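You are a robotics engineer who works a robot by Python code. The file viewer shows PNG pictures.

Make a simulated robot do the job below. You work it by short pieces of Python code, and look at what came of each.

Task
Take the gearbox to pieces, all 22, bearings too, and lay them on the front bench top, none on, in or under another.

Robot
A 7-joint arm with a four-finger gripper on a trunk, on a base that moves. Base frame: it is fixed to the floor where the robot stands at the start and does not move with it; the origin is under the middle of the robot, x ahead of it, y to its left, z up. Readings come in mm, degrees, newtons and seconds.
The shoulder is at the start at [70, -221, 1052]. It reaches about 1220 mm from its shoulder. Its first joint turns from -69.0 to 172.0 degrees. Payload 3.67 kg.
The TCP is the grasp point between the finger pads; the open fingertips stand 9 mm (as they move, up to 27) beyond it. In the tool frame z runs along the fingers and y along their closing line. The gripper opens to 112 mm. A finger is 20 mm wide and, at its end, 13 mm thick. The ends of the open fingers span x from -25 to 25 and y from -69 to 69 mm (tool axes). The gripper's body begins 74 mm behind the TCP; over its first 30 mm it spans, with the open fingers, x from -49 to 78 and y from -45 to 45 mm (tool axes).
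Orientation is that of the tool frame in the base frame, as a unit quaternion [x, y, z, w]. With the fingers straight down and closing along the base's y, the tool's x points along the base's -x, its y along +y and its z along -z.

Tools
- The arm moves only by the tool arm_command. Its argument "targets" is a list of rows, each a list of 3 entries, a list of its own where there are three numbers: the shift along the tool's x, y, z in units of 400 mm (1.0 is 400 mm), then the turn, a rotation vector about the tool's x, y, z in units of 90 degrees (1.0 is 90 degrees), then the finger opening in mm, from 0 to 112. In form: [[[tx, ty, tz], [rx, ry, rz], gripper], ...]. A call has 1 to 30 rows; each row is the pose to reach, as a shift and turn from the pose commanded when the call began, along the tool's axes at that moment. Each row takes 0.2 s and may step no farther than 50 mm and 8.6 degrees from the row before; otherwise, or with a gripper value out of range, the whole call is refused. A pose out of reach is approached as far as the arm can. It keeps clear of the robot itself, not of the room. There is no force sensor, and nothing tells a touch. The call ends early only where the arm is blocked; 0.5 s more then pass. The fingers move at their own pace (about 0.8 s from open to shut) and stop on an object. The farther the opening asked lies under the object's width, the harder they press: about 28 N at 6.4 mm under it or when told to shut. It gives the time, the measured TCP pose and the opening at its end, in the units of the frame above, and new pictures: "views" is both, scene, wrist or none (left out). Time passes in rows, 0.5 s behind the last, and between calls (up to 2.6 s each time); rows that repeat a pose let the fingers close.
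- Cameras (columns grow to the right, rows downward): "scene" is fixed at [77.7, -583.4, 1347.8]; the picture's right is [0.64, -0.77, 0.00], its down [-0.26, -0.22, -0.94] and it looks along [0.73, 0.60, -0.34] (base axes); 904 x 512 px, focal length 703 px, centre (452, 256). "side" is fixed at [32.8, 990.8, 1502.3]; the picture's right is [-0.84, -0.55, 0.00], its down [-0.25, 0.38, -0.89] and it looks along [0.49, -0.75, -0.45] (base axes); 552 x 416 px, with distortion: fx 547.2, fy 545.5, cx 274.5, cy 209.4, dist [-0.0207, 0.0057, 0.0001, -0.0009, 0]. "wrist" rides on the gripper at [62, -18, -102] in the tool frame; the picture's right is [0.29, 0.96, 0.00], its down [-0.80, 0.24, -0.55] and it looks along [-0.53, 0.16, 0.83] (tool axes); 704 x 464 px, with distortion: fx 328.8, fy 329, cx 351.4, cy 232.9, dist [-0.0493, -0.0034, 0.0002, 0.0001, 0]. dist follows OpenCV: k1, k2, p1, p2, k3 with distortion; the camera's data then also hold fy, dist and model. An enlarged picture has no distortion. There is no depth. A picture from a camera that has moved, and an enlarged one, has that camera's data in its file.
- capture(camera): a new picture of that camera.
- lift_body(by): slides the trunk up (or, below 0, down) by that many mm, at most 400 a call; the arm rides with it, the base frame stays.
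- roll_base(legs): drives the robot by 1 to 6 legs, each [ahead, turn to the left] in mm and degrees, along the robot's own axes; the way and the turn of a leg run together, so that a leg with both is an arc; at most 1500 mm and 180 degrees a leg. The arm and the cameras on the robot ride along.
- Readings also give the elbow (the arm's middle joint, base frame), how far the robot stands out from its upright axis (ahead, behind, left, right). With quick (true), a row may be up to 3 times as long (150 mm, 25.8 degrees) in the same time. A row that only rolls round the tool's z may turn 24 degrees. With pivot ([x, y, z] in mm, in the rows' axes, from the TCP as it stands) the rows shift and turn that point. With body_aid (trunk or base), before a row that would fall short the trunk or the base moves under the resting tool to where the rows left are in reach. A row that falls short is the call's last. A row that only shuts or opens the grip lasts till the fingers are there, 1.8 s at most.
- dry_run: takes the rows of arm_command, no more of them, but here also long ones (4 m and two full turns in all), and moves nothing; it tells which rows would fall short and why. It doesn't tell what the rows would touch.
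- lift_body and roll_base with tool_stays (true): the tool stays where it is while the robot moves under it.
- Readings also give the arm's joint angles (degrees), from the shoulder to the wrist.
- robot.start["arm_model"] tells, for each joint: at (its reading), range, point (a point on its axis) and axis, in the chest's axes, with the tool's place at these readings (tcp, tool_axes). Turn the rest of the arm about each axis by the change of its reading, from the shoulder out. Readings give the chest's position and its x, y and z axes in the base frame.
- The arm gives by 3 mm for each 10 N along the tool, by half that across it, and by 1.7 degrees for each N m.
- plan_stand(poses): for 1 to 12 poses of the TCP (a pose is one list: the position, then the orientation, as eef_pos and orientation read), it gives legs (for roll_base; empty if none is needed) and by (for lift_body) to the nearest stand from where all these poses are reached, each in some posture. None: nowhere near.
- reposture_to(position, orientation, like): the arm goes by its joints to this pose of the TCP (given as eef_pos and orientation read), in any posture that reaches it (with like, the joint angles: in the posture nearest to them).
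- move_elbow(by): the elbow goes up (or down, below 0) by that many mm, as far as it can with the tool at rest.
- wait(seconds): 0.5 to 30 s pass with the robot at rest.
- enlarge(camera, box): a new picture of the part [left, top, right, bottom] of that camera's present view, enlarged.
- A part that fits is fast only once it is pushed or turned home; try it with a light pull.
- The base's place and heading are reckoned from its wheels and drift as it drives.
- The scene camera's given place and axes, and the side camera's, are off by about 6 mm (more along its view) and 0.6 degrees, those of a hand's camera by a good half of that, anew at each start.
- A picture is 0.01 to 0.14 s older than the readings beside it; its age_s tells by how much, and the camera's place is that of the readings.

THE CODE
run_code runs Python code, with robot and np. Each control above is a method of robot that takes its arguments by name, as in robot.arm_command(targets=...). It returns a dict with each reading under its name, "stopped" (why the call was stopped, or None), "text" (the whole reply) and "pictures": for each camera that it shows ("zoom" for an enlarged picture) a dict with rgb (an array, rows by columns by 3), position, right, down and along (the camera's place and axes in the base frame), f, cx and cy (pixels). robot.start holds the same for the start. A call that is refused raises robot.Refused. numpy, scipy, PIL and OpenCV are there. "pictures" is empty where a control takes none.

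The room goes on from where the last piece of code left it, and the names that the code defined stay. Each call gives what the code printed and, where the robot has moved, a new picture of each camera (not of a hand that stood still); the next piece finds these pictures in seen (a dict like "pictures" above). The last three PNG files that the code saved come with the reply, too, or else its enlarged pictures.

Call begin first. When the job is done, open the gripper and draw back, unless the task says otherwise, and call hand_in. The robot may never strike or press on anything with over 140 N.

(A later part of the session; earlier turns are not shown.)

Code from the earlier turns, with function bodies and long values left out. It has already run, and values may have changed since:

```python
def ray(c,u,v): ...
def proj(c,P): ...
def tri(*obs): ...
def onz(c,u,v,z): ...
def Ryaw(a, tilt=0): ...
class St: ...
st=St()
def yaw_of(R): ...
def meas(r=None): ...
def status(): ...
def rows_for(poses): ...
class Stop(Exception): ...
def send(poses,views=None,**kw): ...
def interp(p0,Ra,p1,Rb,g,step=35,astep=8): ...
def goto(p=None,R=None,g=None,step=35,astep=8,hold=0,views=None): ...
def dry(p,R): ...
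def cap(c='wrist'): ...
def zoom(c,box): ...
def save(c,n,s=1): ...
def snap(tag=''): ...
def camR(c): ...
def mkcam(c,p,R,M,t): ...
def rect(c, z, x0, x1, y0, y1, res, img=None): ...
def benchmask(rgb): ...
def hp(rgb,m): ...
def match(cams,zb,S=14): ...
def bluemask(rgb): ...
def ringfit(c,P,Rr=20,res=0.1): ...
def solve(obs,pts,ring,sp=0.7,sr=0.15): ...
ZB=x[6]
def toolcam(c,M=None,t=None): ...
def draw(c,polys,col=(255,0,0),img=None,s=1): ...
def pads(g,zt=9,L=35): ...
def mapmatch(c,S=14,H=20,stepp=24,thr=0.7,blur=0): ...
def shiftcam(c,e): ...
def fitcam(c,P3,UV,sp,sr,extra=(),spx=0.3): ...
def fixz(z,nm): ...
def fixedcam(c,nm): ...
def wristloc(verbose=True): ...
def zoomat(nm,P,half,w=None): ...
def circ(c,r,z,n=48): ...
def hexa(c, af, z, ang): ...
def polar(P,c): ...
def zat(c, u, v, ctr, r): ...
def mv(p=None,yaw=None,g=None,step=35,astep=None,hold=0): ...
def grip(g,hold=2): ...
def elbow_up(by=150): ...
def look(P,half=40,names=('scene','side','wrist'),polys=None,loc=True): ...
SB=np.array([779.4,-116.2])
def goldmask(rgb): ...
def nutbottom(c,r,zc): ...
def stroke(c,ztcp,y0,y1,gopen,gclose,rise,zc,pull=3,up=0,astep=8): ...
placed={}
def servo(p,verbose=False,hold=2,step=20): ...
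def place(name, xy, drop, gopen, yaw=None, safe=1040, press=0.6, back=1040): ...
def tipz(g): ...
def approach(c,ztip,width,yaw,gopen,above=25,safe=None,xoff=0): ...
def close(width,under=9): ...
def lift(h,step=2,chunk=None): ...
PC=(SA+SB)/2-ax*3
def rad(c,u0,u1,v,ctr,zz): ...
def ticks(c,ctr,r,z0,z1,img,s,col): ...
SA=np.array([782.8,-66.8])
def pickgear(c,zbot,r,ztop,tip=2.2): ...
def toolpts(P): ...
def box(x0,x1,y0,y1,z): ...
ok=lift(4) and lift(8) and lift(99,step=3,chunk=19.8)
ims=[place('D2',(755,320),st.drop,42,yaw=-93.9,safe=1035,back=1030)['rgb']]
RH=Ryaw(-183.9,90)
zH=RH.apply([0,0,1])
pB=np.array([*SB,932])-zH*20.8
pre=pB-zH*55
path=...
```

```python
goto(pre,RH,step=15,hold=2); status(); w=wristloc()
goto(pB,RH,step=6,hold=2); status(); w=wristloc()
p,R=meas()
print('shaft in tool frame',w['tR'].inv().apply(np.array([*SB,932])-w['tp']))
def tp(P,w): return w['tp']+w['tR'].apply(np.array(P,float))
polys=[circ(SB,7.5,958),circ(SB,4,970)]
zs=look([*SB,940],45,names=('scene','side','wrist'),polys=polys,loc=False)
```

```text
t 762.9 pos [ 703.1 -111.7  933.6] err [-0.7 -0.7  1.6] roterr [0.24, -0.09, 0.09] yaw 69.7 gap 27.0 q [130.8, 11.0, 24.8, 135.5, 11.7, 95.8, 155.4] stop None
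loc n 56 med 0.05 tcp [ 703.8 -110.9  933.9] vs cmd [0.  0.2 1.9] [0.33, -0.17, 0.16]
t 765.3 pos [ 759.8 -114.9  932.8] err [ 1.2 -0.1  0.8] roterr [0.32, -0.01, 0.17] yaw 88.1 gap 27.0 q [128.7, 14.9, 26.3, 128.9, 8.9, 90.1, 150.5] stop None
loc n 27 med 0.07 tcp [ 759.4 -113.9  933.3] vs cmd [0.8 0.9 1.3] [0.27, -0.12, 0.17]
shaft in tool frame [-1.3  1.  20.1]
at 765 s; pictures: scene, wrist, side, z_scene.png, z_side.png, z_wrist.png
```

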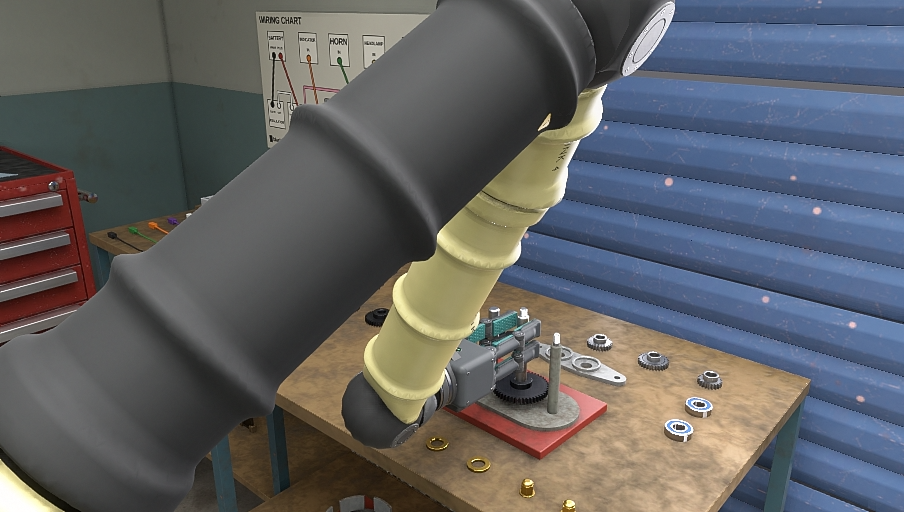

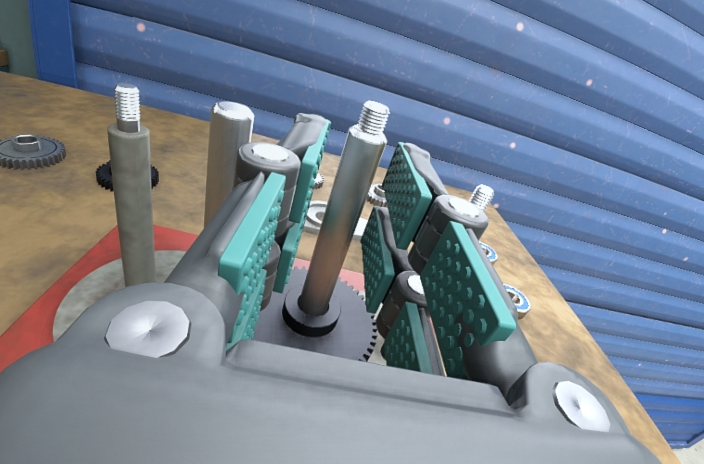

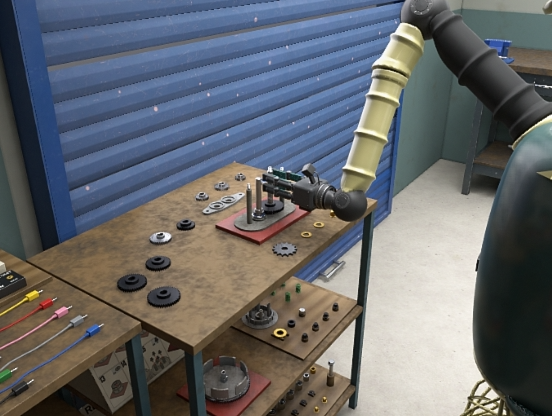

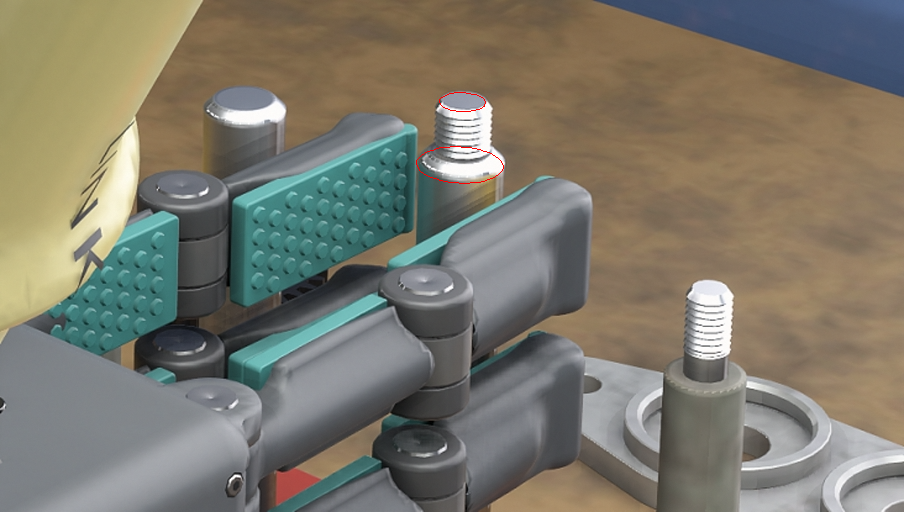

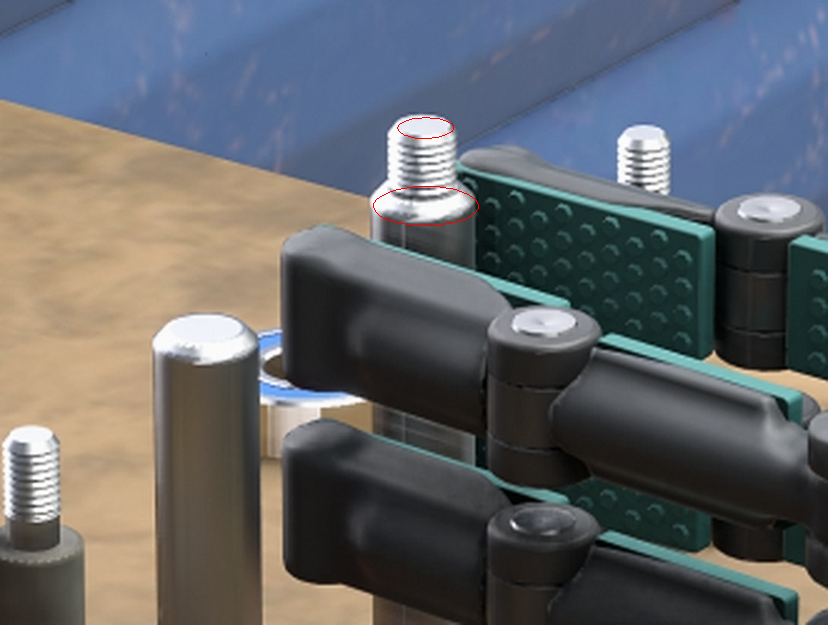

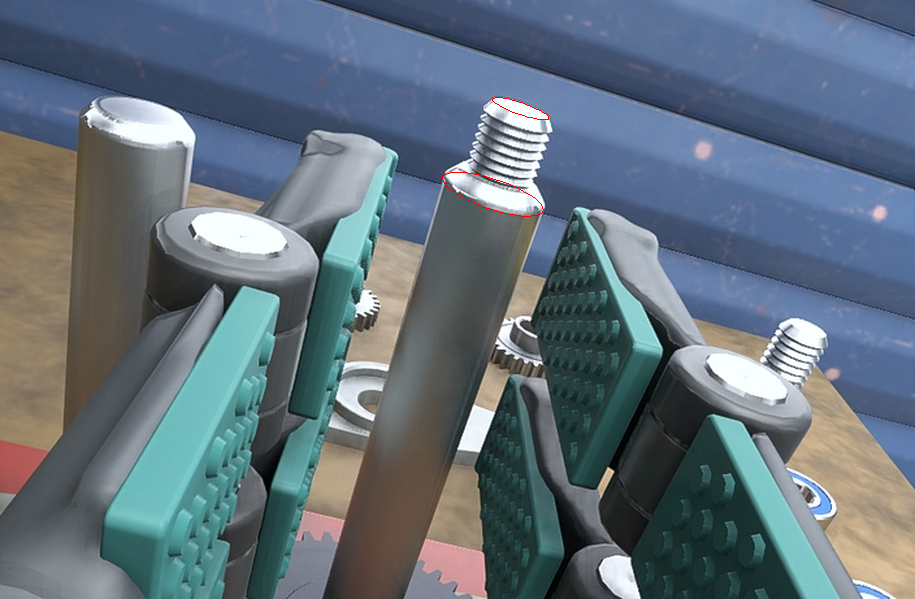

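```python
goto(st.p+[-0.3,-0.9,0],hold=1)
goto(g=17); goto(g=4,hold=2); w0=wristloc(); print(st.r['finger_gap'])
print('shaft in tool frame',w0['tR'].inv().apply(np.array([*SB,932])-w0['tp']))
for k in range(2):
    goto(st.p+[0,0,3],step=1.5,hold=2); w=wristloc(); print('rise',w['tp']-w0['tp'],st.r['eef_pos'],st.r['finger_gap'])
zs=look([*SB,905],75,names=('scene','side'),polys=[circ(SB,4,970),circ(SB,15,867.3)],loc=False)
```

```text
loc n 32 med 0.04 tcp [ 759.7 -114.7  933.3] vs cmd [1.4 1.  1.3] [0.04, -0.08, 0.19]
14.8
shaft in tool frame [-1.4  0.3 19.7]
loc n 29 med 0.07 tcp [ 759.7 -114.7  933.4] vs cmd [ 1.4  1.  -1.6] [0.04, 0.06, 0.28]
rise [ 0.  -0.   0.1] [760.4, -115.9, 934.4] 14.8
loc n 31 med 0.06 tcp [ 759.8 -114.8  933.7] vs cmd [ 1.5  0.8 -4.3] [0.09, 0.48, 0.3]
rise [ 0.1 -0.2  0.3] [760.4, -115.9, 934.7] 14.8
at 769 s; pictures: scene, wrist, side, z_scene.png, z_side.png
```

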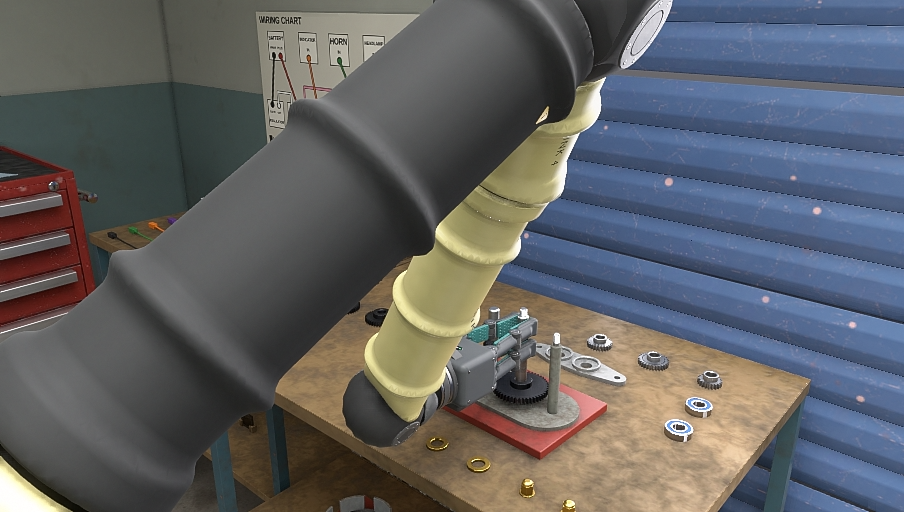

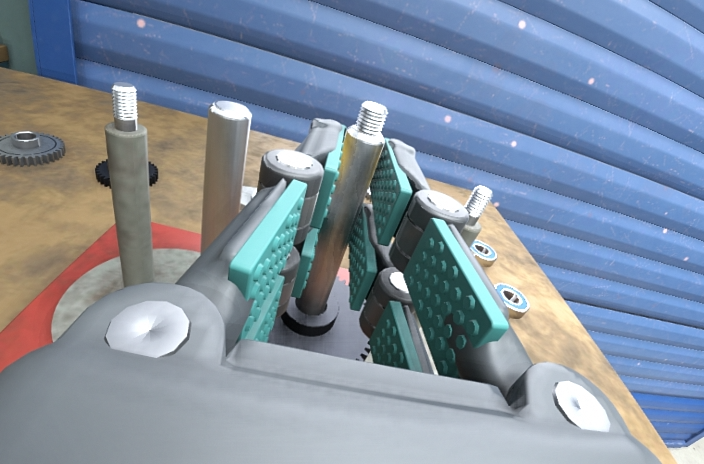

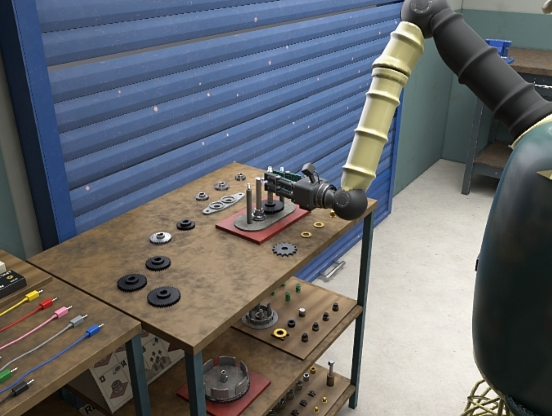

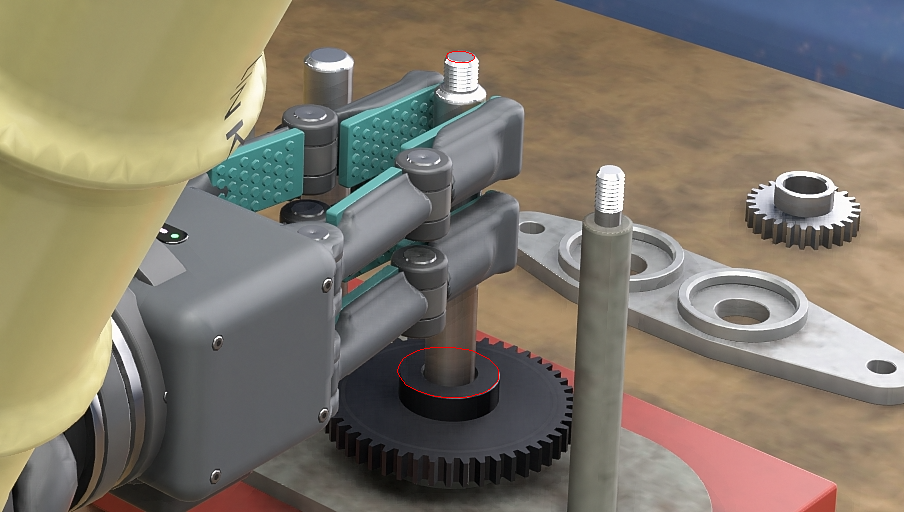

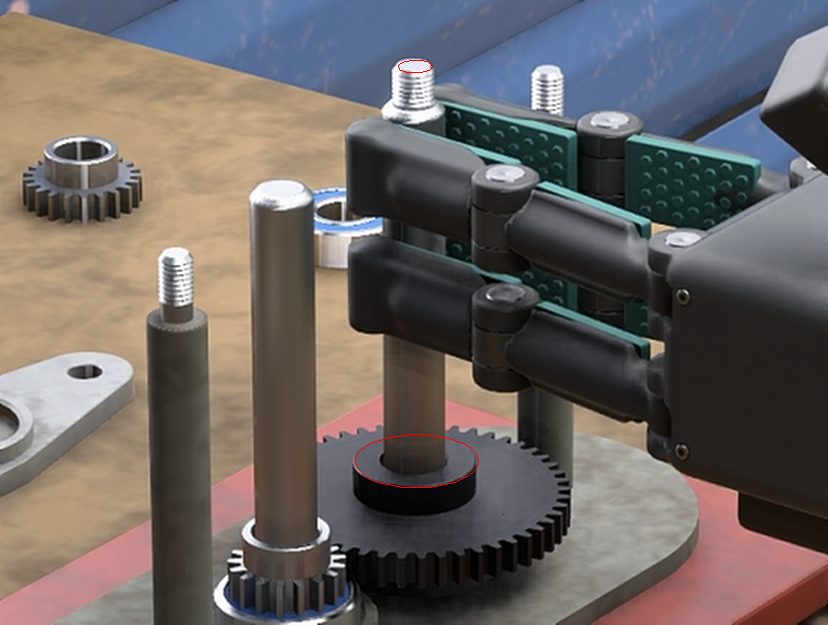

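```python
goto(st.p-[0,0,6],step=3,hold=1); goto(g=17,hold=1); goto(g=27,hold=1)
goto(pre,RH,step=10); goto([pre[0],pre[1],1040],RH,step=25)
goto([720,-112,1050],Ryaw(-183.9),astep=6,hold=1); st.yaw=-183.9
mv([*SB,1030],yaw=-93.9,g=40,hold=2); print(elbow_up(300)); w=wristloc()
# the palm's edge, from the wrist picture
tcam=toolcam(w)
for u,v in((241,340),(300,350),(400,368),(500,387)):
    o,d=ray(tcam,u,v); print([ (o+d*(xx-o[0])/d[0]).round(1).tolist() for xx in (24,27,30)])
c2=zoomat('side',w['tp']+[0,0,80],40); 
def seg(x,z): return tp([[x,-25,z],[x,25,z]],w)
draw(c2,[seg(28,-74),seg(28,-82)],s=1.6).save('b.png')
```

```text
[380.0, -274.6, 1470.5]
loc n 64 med 0.08 tcp [ 780.5 -117.1 1030.7] vs cmd [ 1.1 -0.9  0.7] [-0.05, 0.12, -0.23]
[[24.0, -18.3, -75.9], [27.0, -18.0, -78.1], [30.0, -17.7, -80.3]]
[[24.0, -11.0, -75.7], [27.0, -11.3, -77.9], [30.0, -11.6, -80.1]]
[[24.0, 2.4, -75.5], [27.0, 1.0, -77.7], [30.0, -0.5, -80.0]]
[[24.0, 17.5, -75.7], [27.0, 14.7, -77.9], [30.0, 12.0, -80.1]]
at 783 s; pictures: scene, wrist, side, b.png
```

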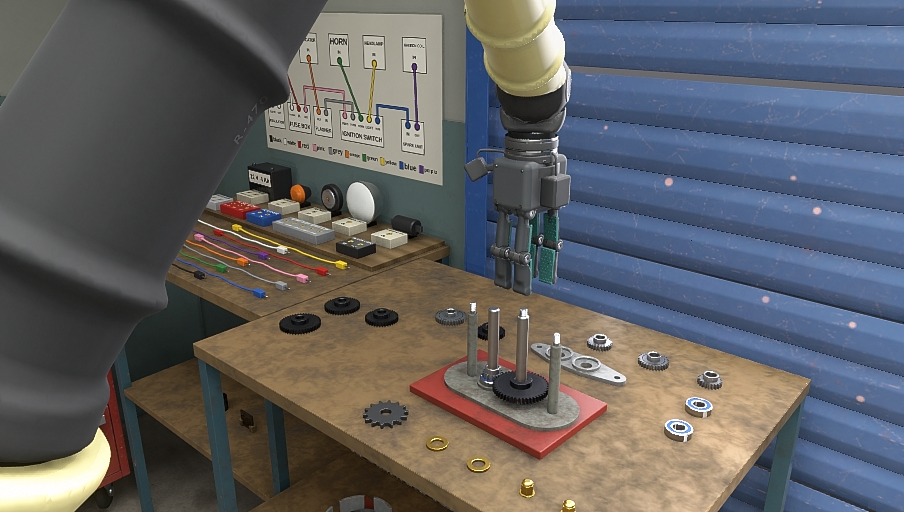

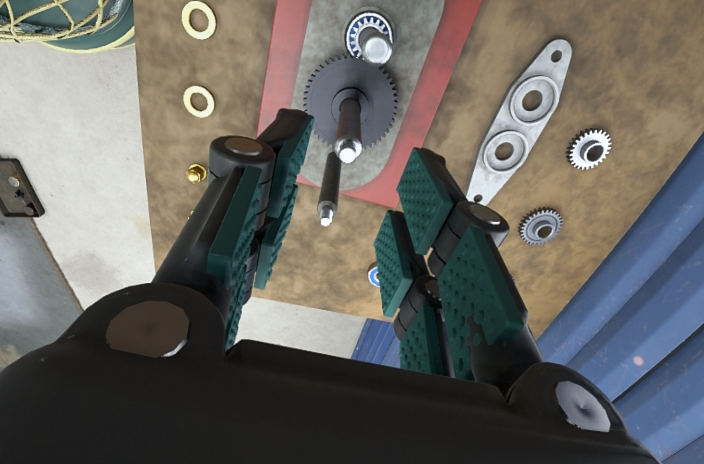

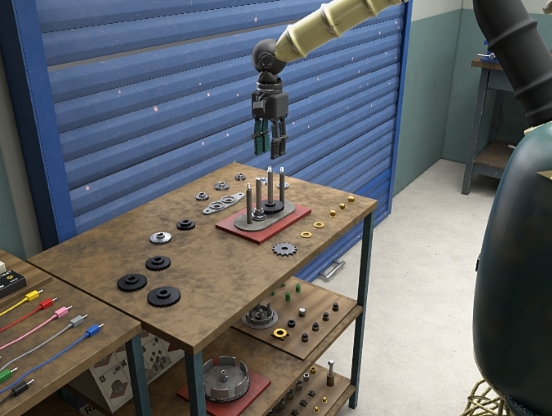

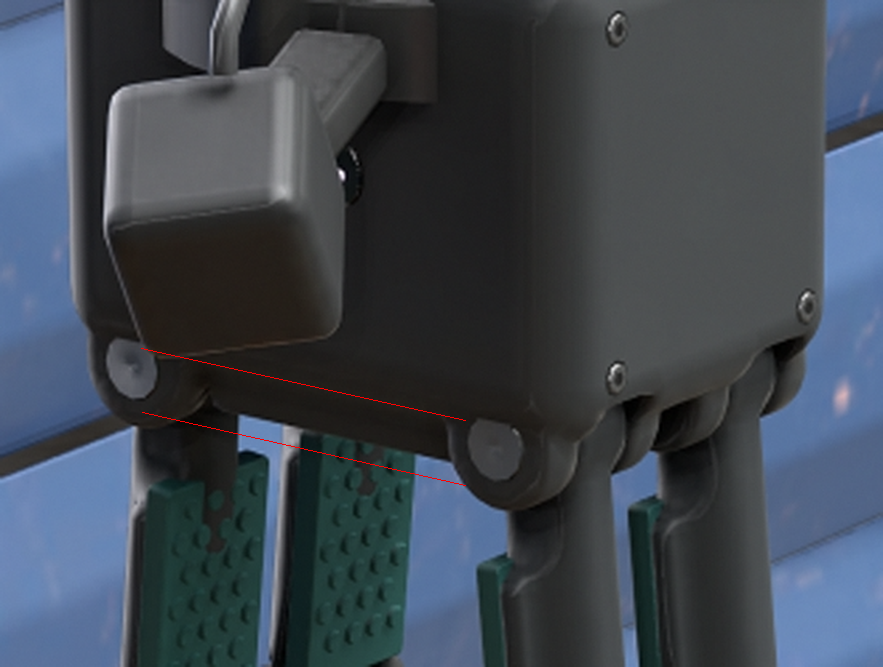

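```python
mv([700,-110,1050],g=40); mv(yaw=-183.9,hold=1)
R80=Ryaw(-183.9,80); U=np.array([np.cos(np.radians(-3.9)),np.sin(np.radians(-3.9)),0])
def hubpose(c,zc,past,R=R80): return np.array([*c,zc])+U*past-R.apply([-25,0,27])
pD=hubpose(SB,861.6,8); print(pD)
preD=pD-U*70+[0,0,12]
goto([preD[0],preD[1],1040],R80,astep=6)
goto(preD,step=15,hold=1); status()
goto(pD+[0,0,8],step=7,hold=2); w=wristloc(); e=pD+[0,0,8]-w['tp']
goto(pD+np.clip(e,-2,2),step=2,hold=2); w=wristloc(); print(w['tp']-pD)
polys=[circ(SB,15,867.3),tp([[-25,20,-10],[-25,20,27],[-5,20,27]],w),tp([[-25,-20,-10],[-25,-20,27],[-5,-20,27]],w)]
zs=look([*SB,868],35,names=('scene','side','wrist'),polys=polys,loc=False)
```

```text
[ 765.2 -115.2  890.9]
t 791.7 pos [ 695.7 -110.2  903.9] err [0.4 0.3 1. ] roterr [0.09, 0.06, 0.23] yaw 175.9 gap 40.1 q [130.2, 14.6, 27.4, 136.3, 15.4, 87.5, 151.1] stop None
loc n 34 med 0.09 tcp [ 766.3 -114.6  900.5] vs cmd [1.1 0.7 1.6] [0.15, -0.1, 0.22]
loc n 40 med 0.09 tcp [ 764.9 -115.7  890.6] vs cmd [0.8 0.2 1.3] [0.18, -0.1, 0.26]
[-0.2 -0.4 -0.3]
at 796 s; pictures: scene, wrist, side, z_scene.png, z_side.png, z_wrist.png
```

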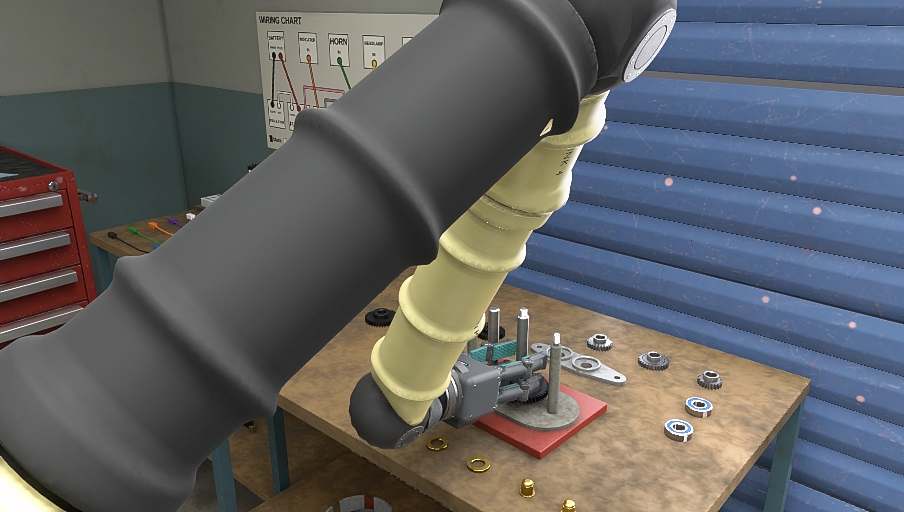

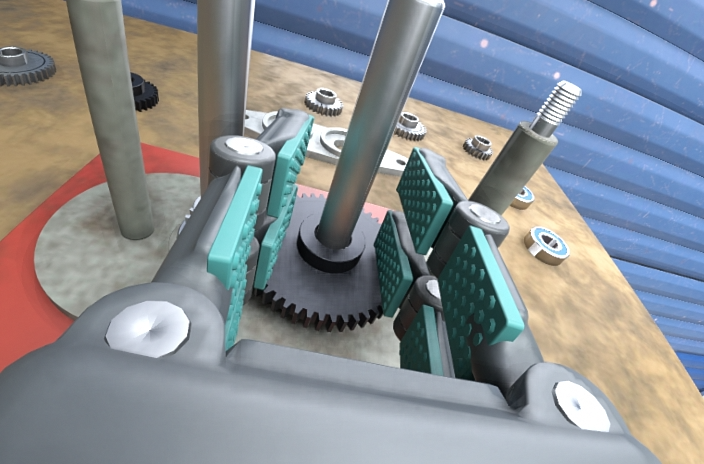

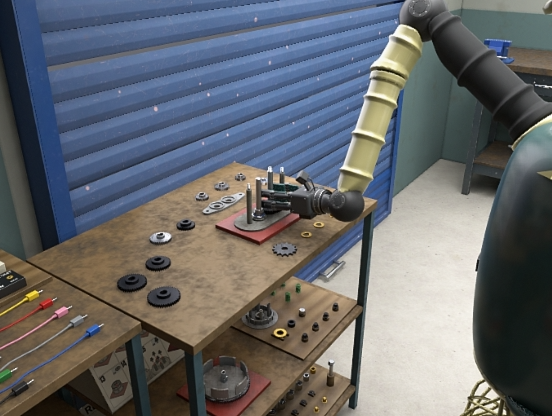

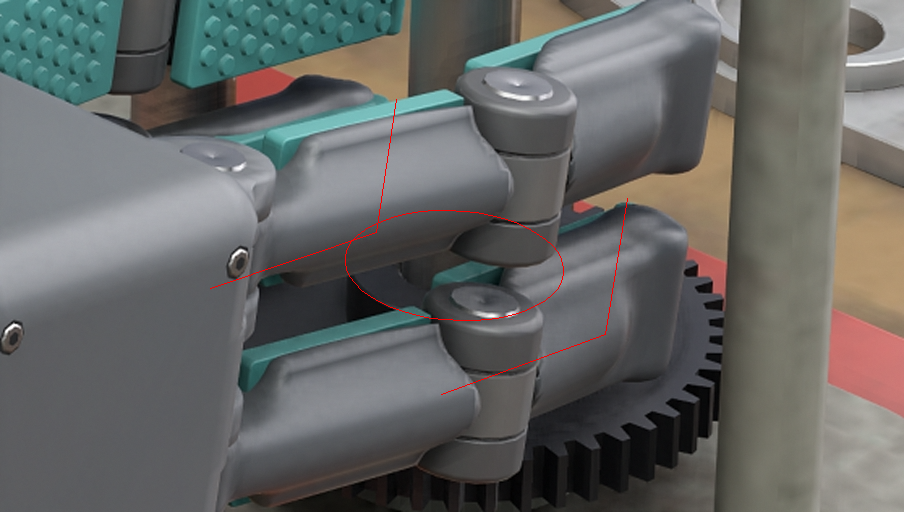

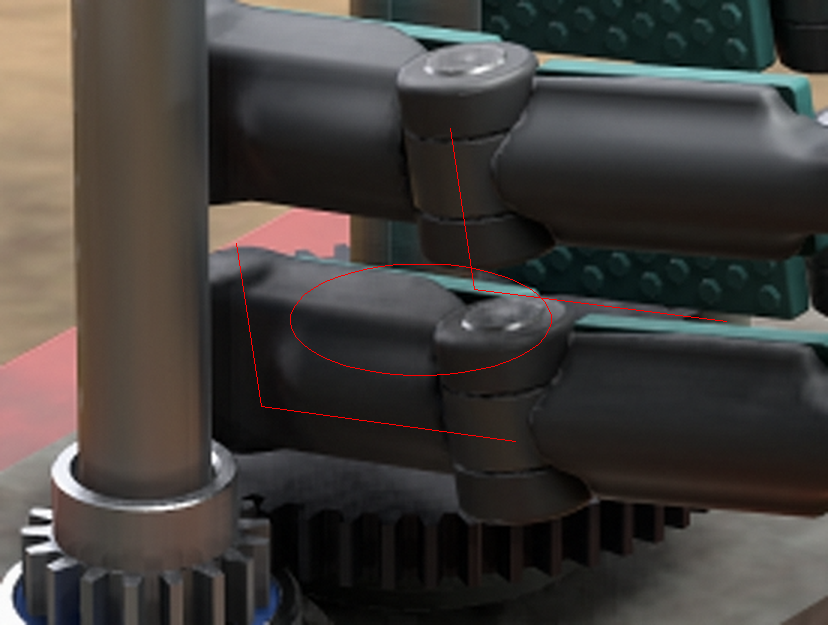

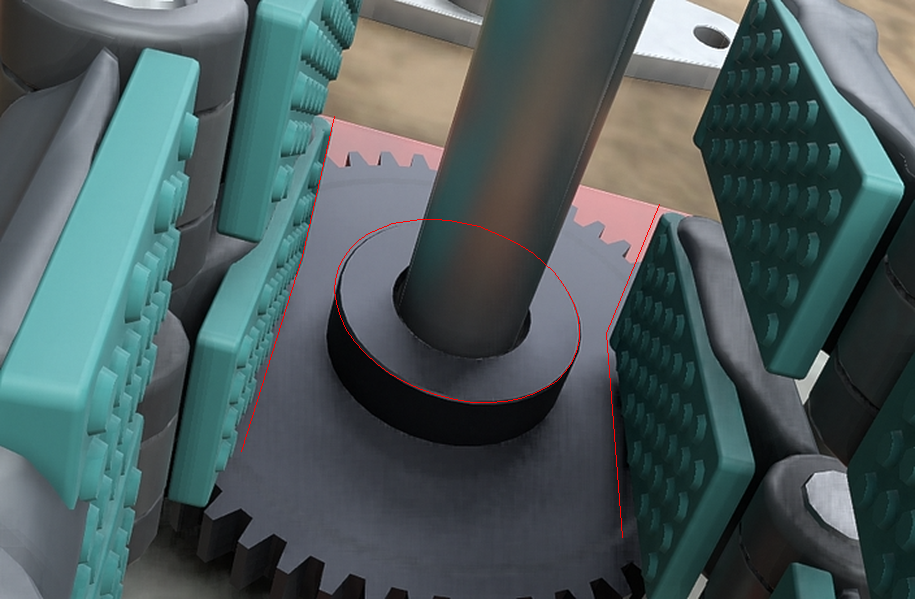

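```python
goto(st.p+[0,0.3,0],g=32); goto(g=21,hold=2); w0=wristloc(); print(st.r['finger_gap'])
st.drop=w0['tp'][2]-851.3
def lift2(h,step=2,chunk=None):
    z0=st.p[2]; t0=st.w['tp'].copy(); chunk=chunk or h
    while st.p[2]<z0+h-1e-6:
        goto(st.p+[0,0,min(chunk,z0+h-st.p[2])],step=step,hold=1); w=wristloc(False)
        lag=(st.p[2]-z0)-(w['tp'][2]-t0[2])
        print('lift %.1f lag %.1f'%(st.p[2]-z0,lag),'tcp',w['tp'],'gap',st.r['finger_gap'])
        if lag>2.5: return False
    return True
ok=lift2(3) and lift2(12,chunk=4)
dz=st.w['tp'][2]-w0['tp'][2]
zs=look([*SB,875],40,names=('scene','wrist'),polys=[circ(SB,15,867.3+dz),circ(SB,37.7,860.3+dz)],loc=False)
```

```text
loc n 44 med 0.1 tcp [ 764.8 -115.5  890.6] vs cmd [0.7 0.1 1.3] [0.21, -0.06, 0.27]
29.9
lift 3.0 lag 0.5 tcp [ 764.7 -115.2  893.1] gap 29.9
lift 4.0 lag -0.5 tcp [ 764.7 -115.1  897.6] gap 29.9
lift 8.0 lag -0.5 tcp [ 764.9 -115.1  901.7] gap 29.9
lift 12.0 lag 0.3 tcp [ 764.9 -115.1  904.9] gap 29.9
at 801 s; pictures: scene, wrist, side, z_scene.png, z_wrist.png
```

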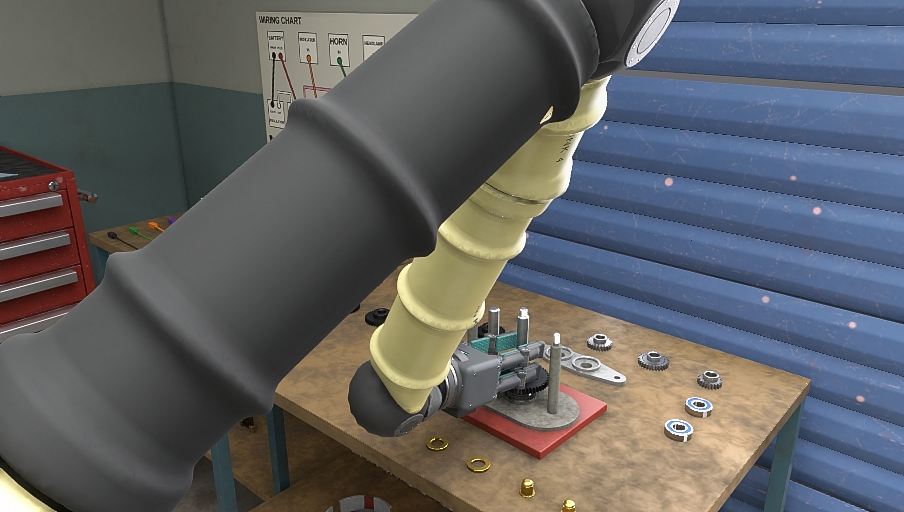

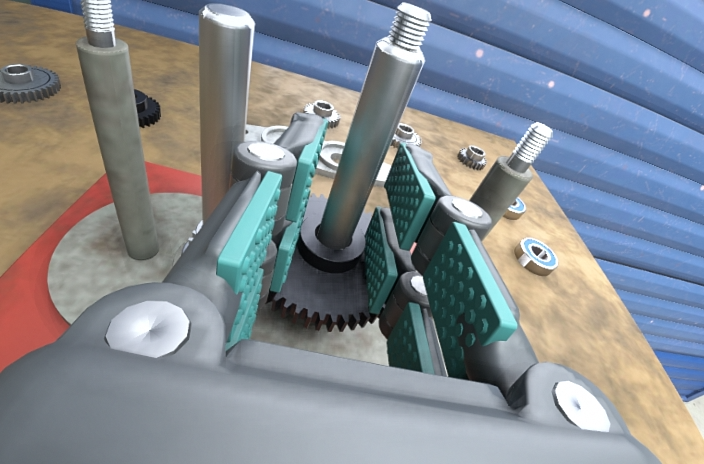

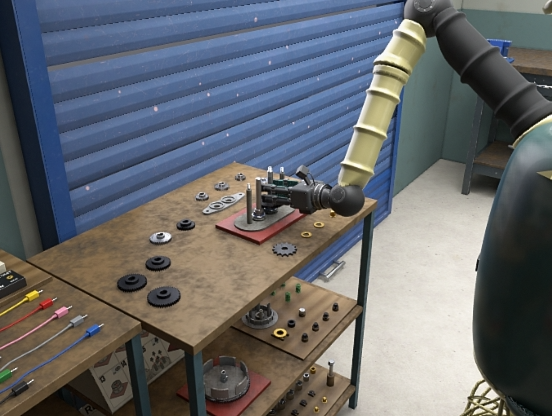

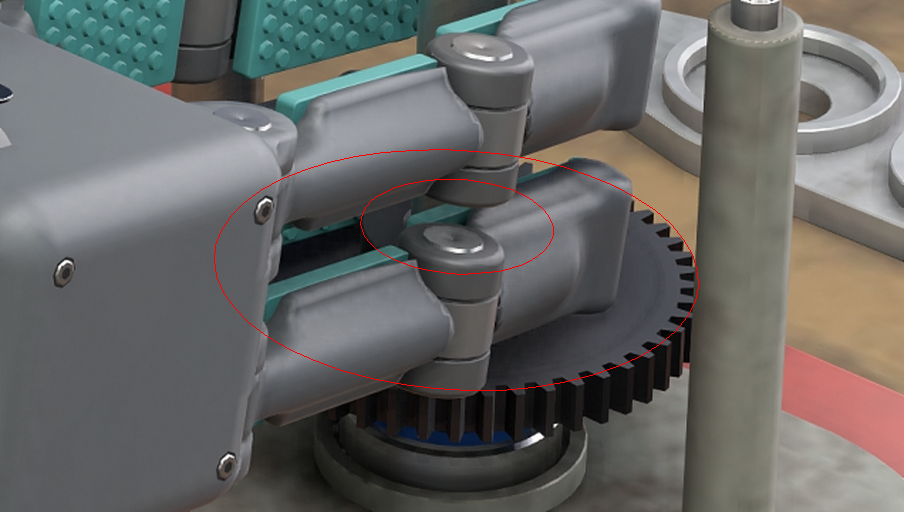

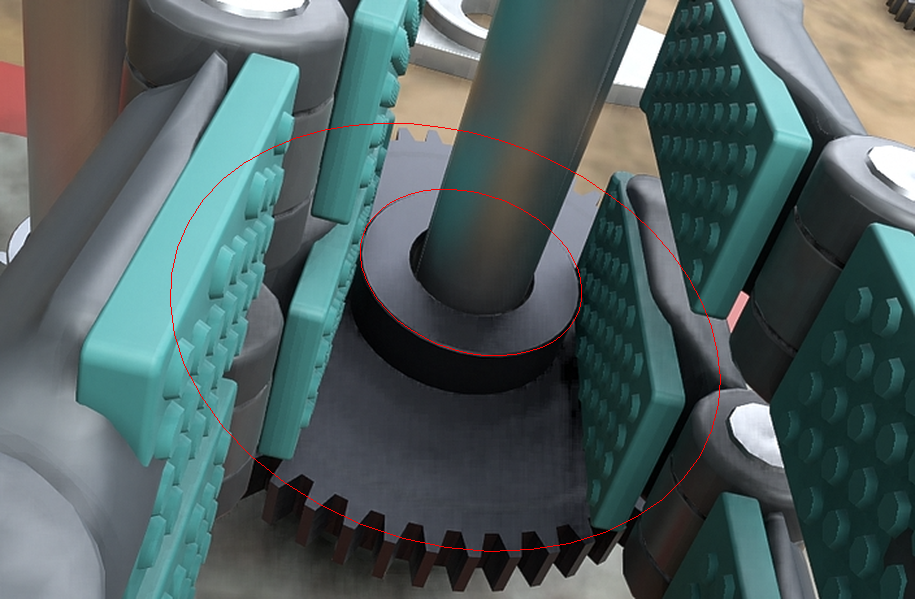

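```python
ok=lift2(120,step=3,chunk=15)
dz=st.w['tp'][2]-w0['tp'][2]
c=st.w['tp'][:2]+(SB-w0['tp'][:2])
zs=look([*SB,860+dz],45,names=('scene','wrist'),polys=[circ(c,15,867.3+dz),circ(c,37.7,860.3+dz)],loc=False)
rel=w0['tp']-np.array([*SB,851.3]); print(rel)
pp=np.array([662,315,ZB])+rel
print(robot.dry_run(targets=rows_for([([pp[0],-115,st.p[2]+10],R80,21),([pp[0],pp[1],st.p[2]+10],R80,21),(pp,R80,21)]))['text'])
```

```text
lift 15.0 lag -1.4 tcp [ 764.8 -115.3  921.2] gap 29.9
lift 30.0 lag -0.3 tcp [ 765.2 -115.3  935.2] gap 29.9
lift 45.0 lag -0.6 tcp [ 764.7 -115.4  950.5] gap 29.9
lift 60.0 lag -0.1 tcp [ 765.1 -115.5  964.9] gap 29.9
lift 75.0 lag -0.7 tcp [ 764.6 -115.9  980.5] gap 29.9
lift 90.0 lag -0.9 tcp [ 764.8 -115.3  995.8] gap 29.9
lift 105.0 lag -0.6 tcp [ 763.5 -115.4 1010.5] gap 29.9
lift 120.0 lag -0.5 tcp [ 765.5 -116.2 1025.3] gap 29.9
[-14.6   0.7  39.3]
every row is in reach
at 812 s; pictures: scene, wrist, side, z_scene.png, z_wrist.png
```

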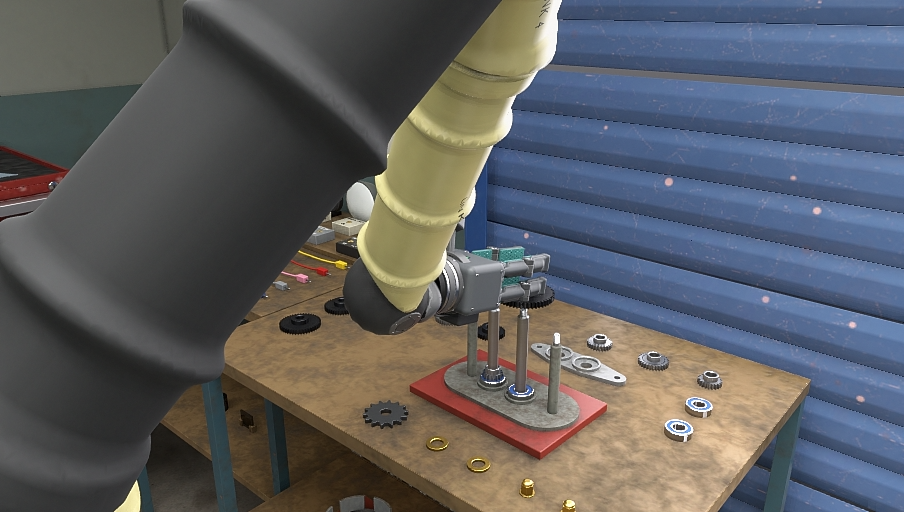

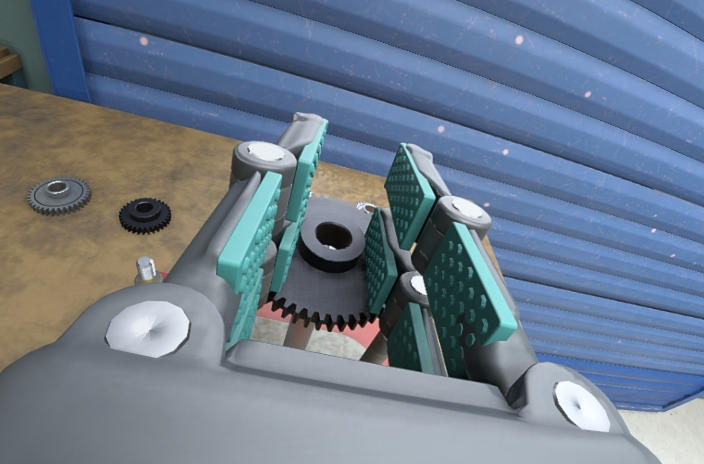

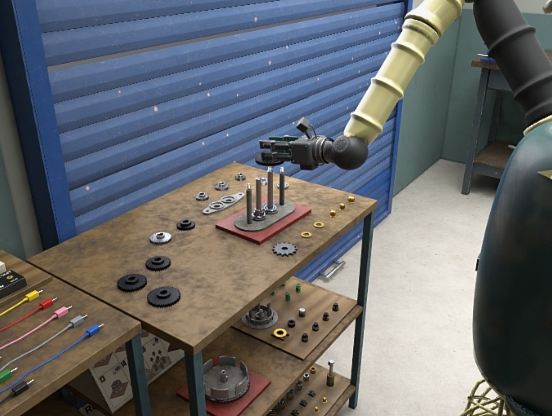

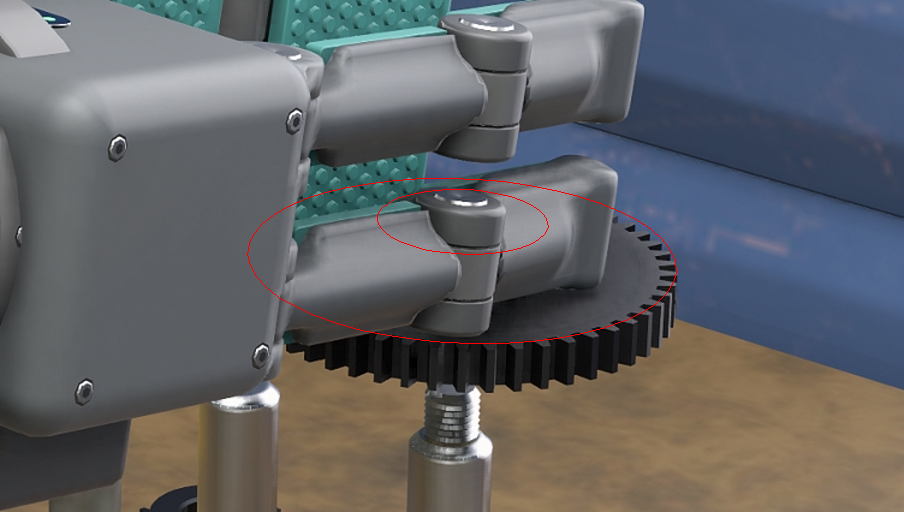

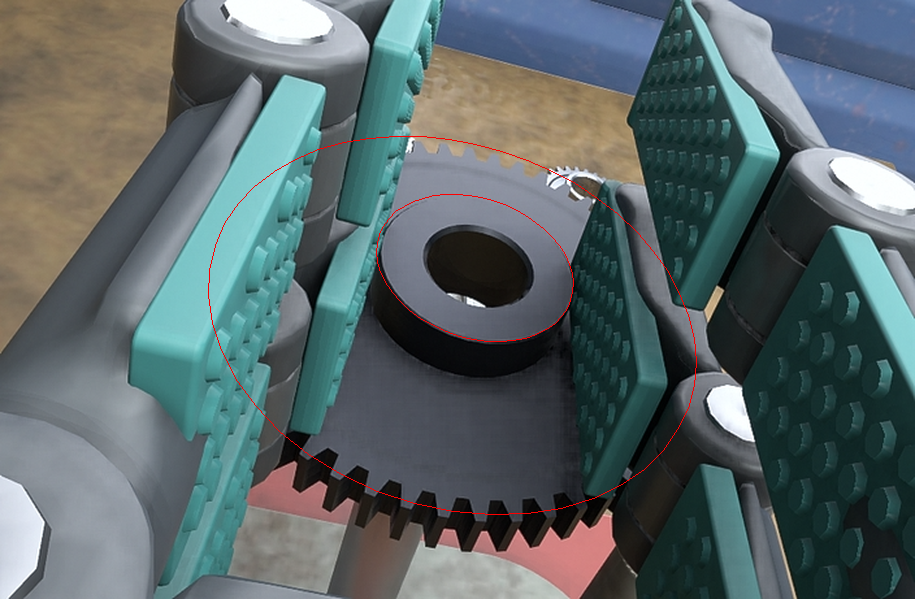

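```python
goto([700,-100,1028],step=10); goto([690,100,1000],step=18); goto([pp[0],pp[1],930],step=18,hold=1); status(); print(st.r['elbow'])
goto(pp+[0,0,12],step=8,hold=2); status(); w=wristloc()
c=w['tp'][:2]-rel[:2]
zs=look([*c,840],70,names=('side','wrist'),polys=[circ(c,37.7,w['tp'][2]-rel[2]+9)],loc=False)
```

```text
t 819.8 pos [646.8 317.3 932.3] err [-0.6  1.6  2.3] roterr [0.07, 0.06, 0.07] yaw 175.8 gap 29.9 q [120.3, -18.3, 59.9, 105.6, 45.7, 97.2, 135.8] stop None
[498.4, -24.4, 1283.8]
t 821.9 pos [647.3 317.  872.7] err [-0.1  1.3  1.2] roterr [0.07, 0.06, 0.07] yaw 175.8 gap 29.9 q [113.1, -19.0, 57.6, 104.0, 40.5, 100.1, 136.6] stop None
loc n 125 med 0.1 tcp [647.3 316.4 872.6] vs cmd [-0.1  0.7  1.1] [0.16, 0.03, 0.26]
at 822 s; pictures: scene, wrist, side, z_side.png, z_wrist.png
```

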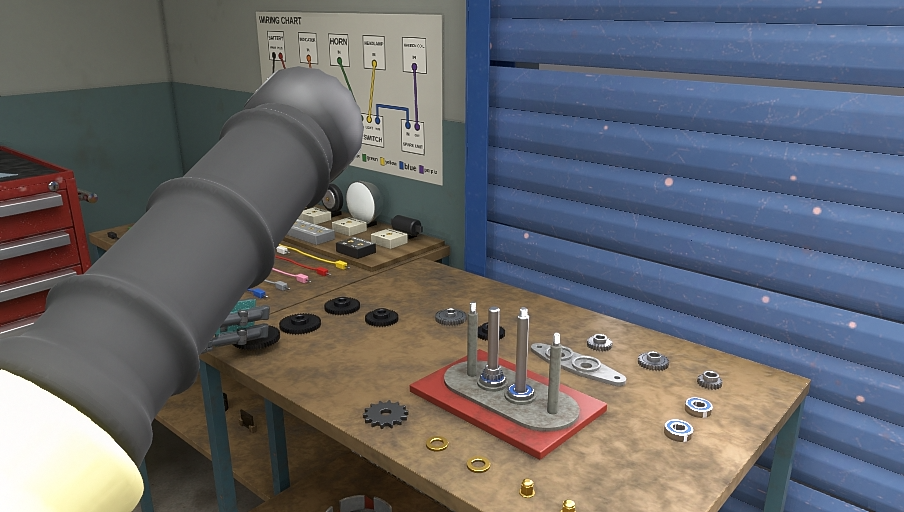

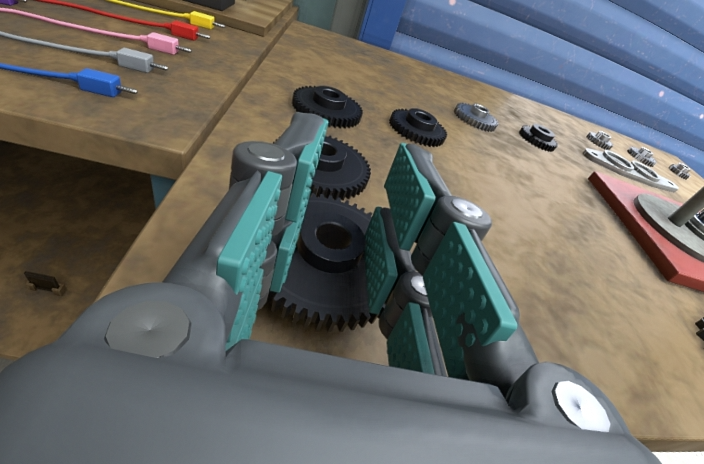

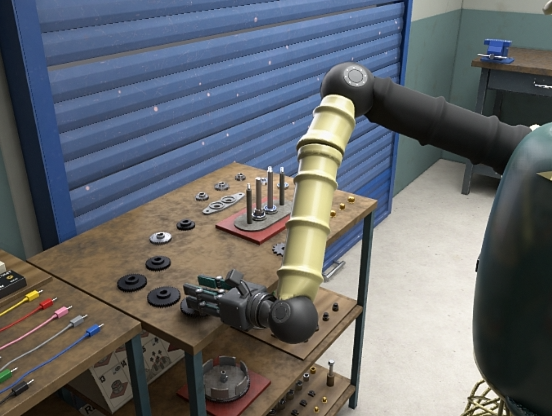

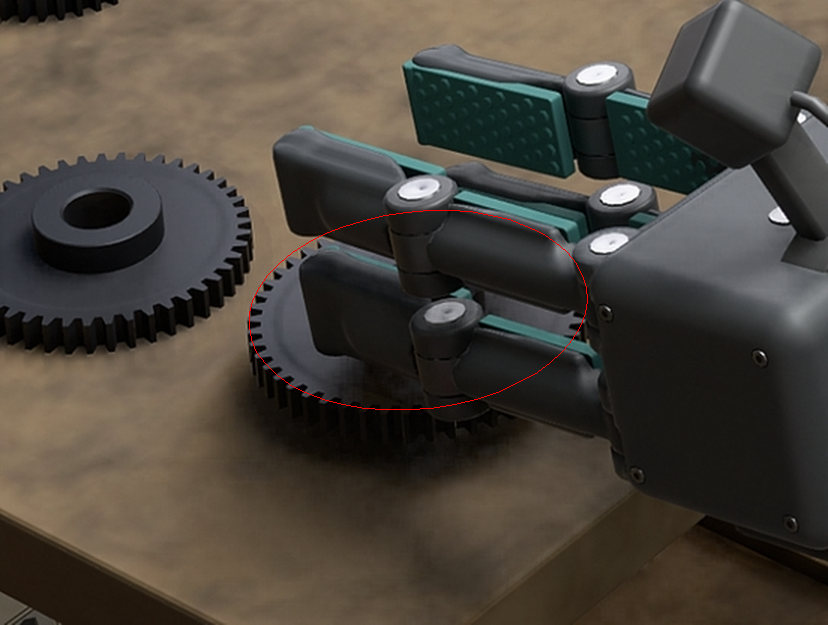

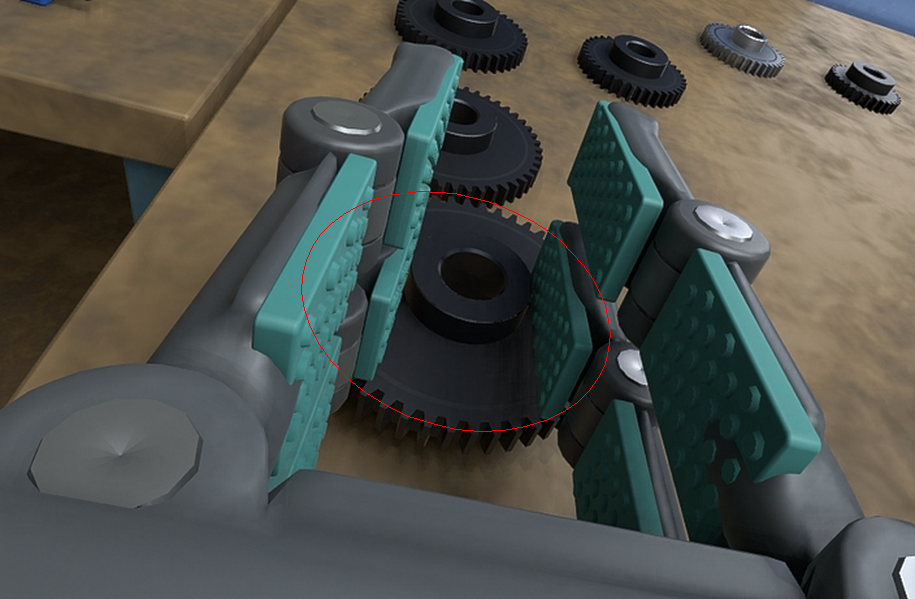

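```python
goto(pp+[0,0,-1.1-0.4],step=2,hold=2); w=wristloc(); print(w['tp']-pp)
goto(g=32,hold=1); goto(g=42,hold=1); goto(st.p+[0,0,25],step=6); goto([pp[0],pp[1],980],step=25)
placed['D1']=np.array([662,315.])
goto([690,-85,1030],step=30,g=60); goto([700,-85,985],Ryaw(-183.9,45),hold=2); print(elbow_up(200)); status()
zs=look([*((SA+SB)/2),855],32,names=('scene','side','wrist'))
```

```text
loc n 144 med 0.09 tcp [648.  317.  859.8] vs cmd [0.5 1.3 1.8] [0.18, -0.1, 0.18]
[0.5 1.3 0.3]
[284.6, -196.6, 1530.6]
t 835.0 pos [700.1 -84.8 987.8] err [0.1 0.2 2.8] roterr [0.08, 0.18, -0.16] yaw 175.9 gap 60.0 q [159.4, -1.3, 19.0, 128.2, 59.3, 22.7, 135.0] stop None
loc n 138 med 0.06 tcp [700.5 -83.8 987.1] vs cmd [0.5 1.2 2.1] [0.15, -0.06, -0.01]
at 835 s; pictures: scene, wrist, side, z_scene.png, z_side.png, z_wrist.png
```

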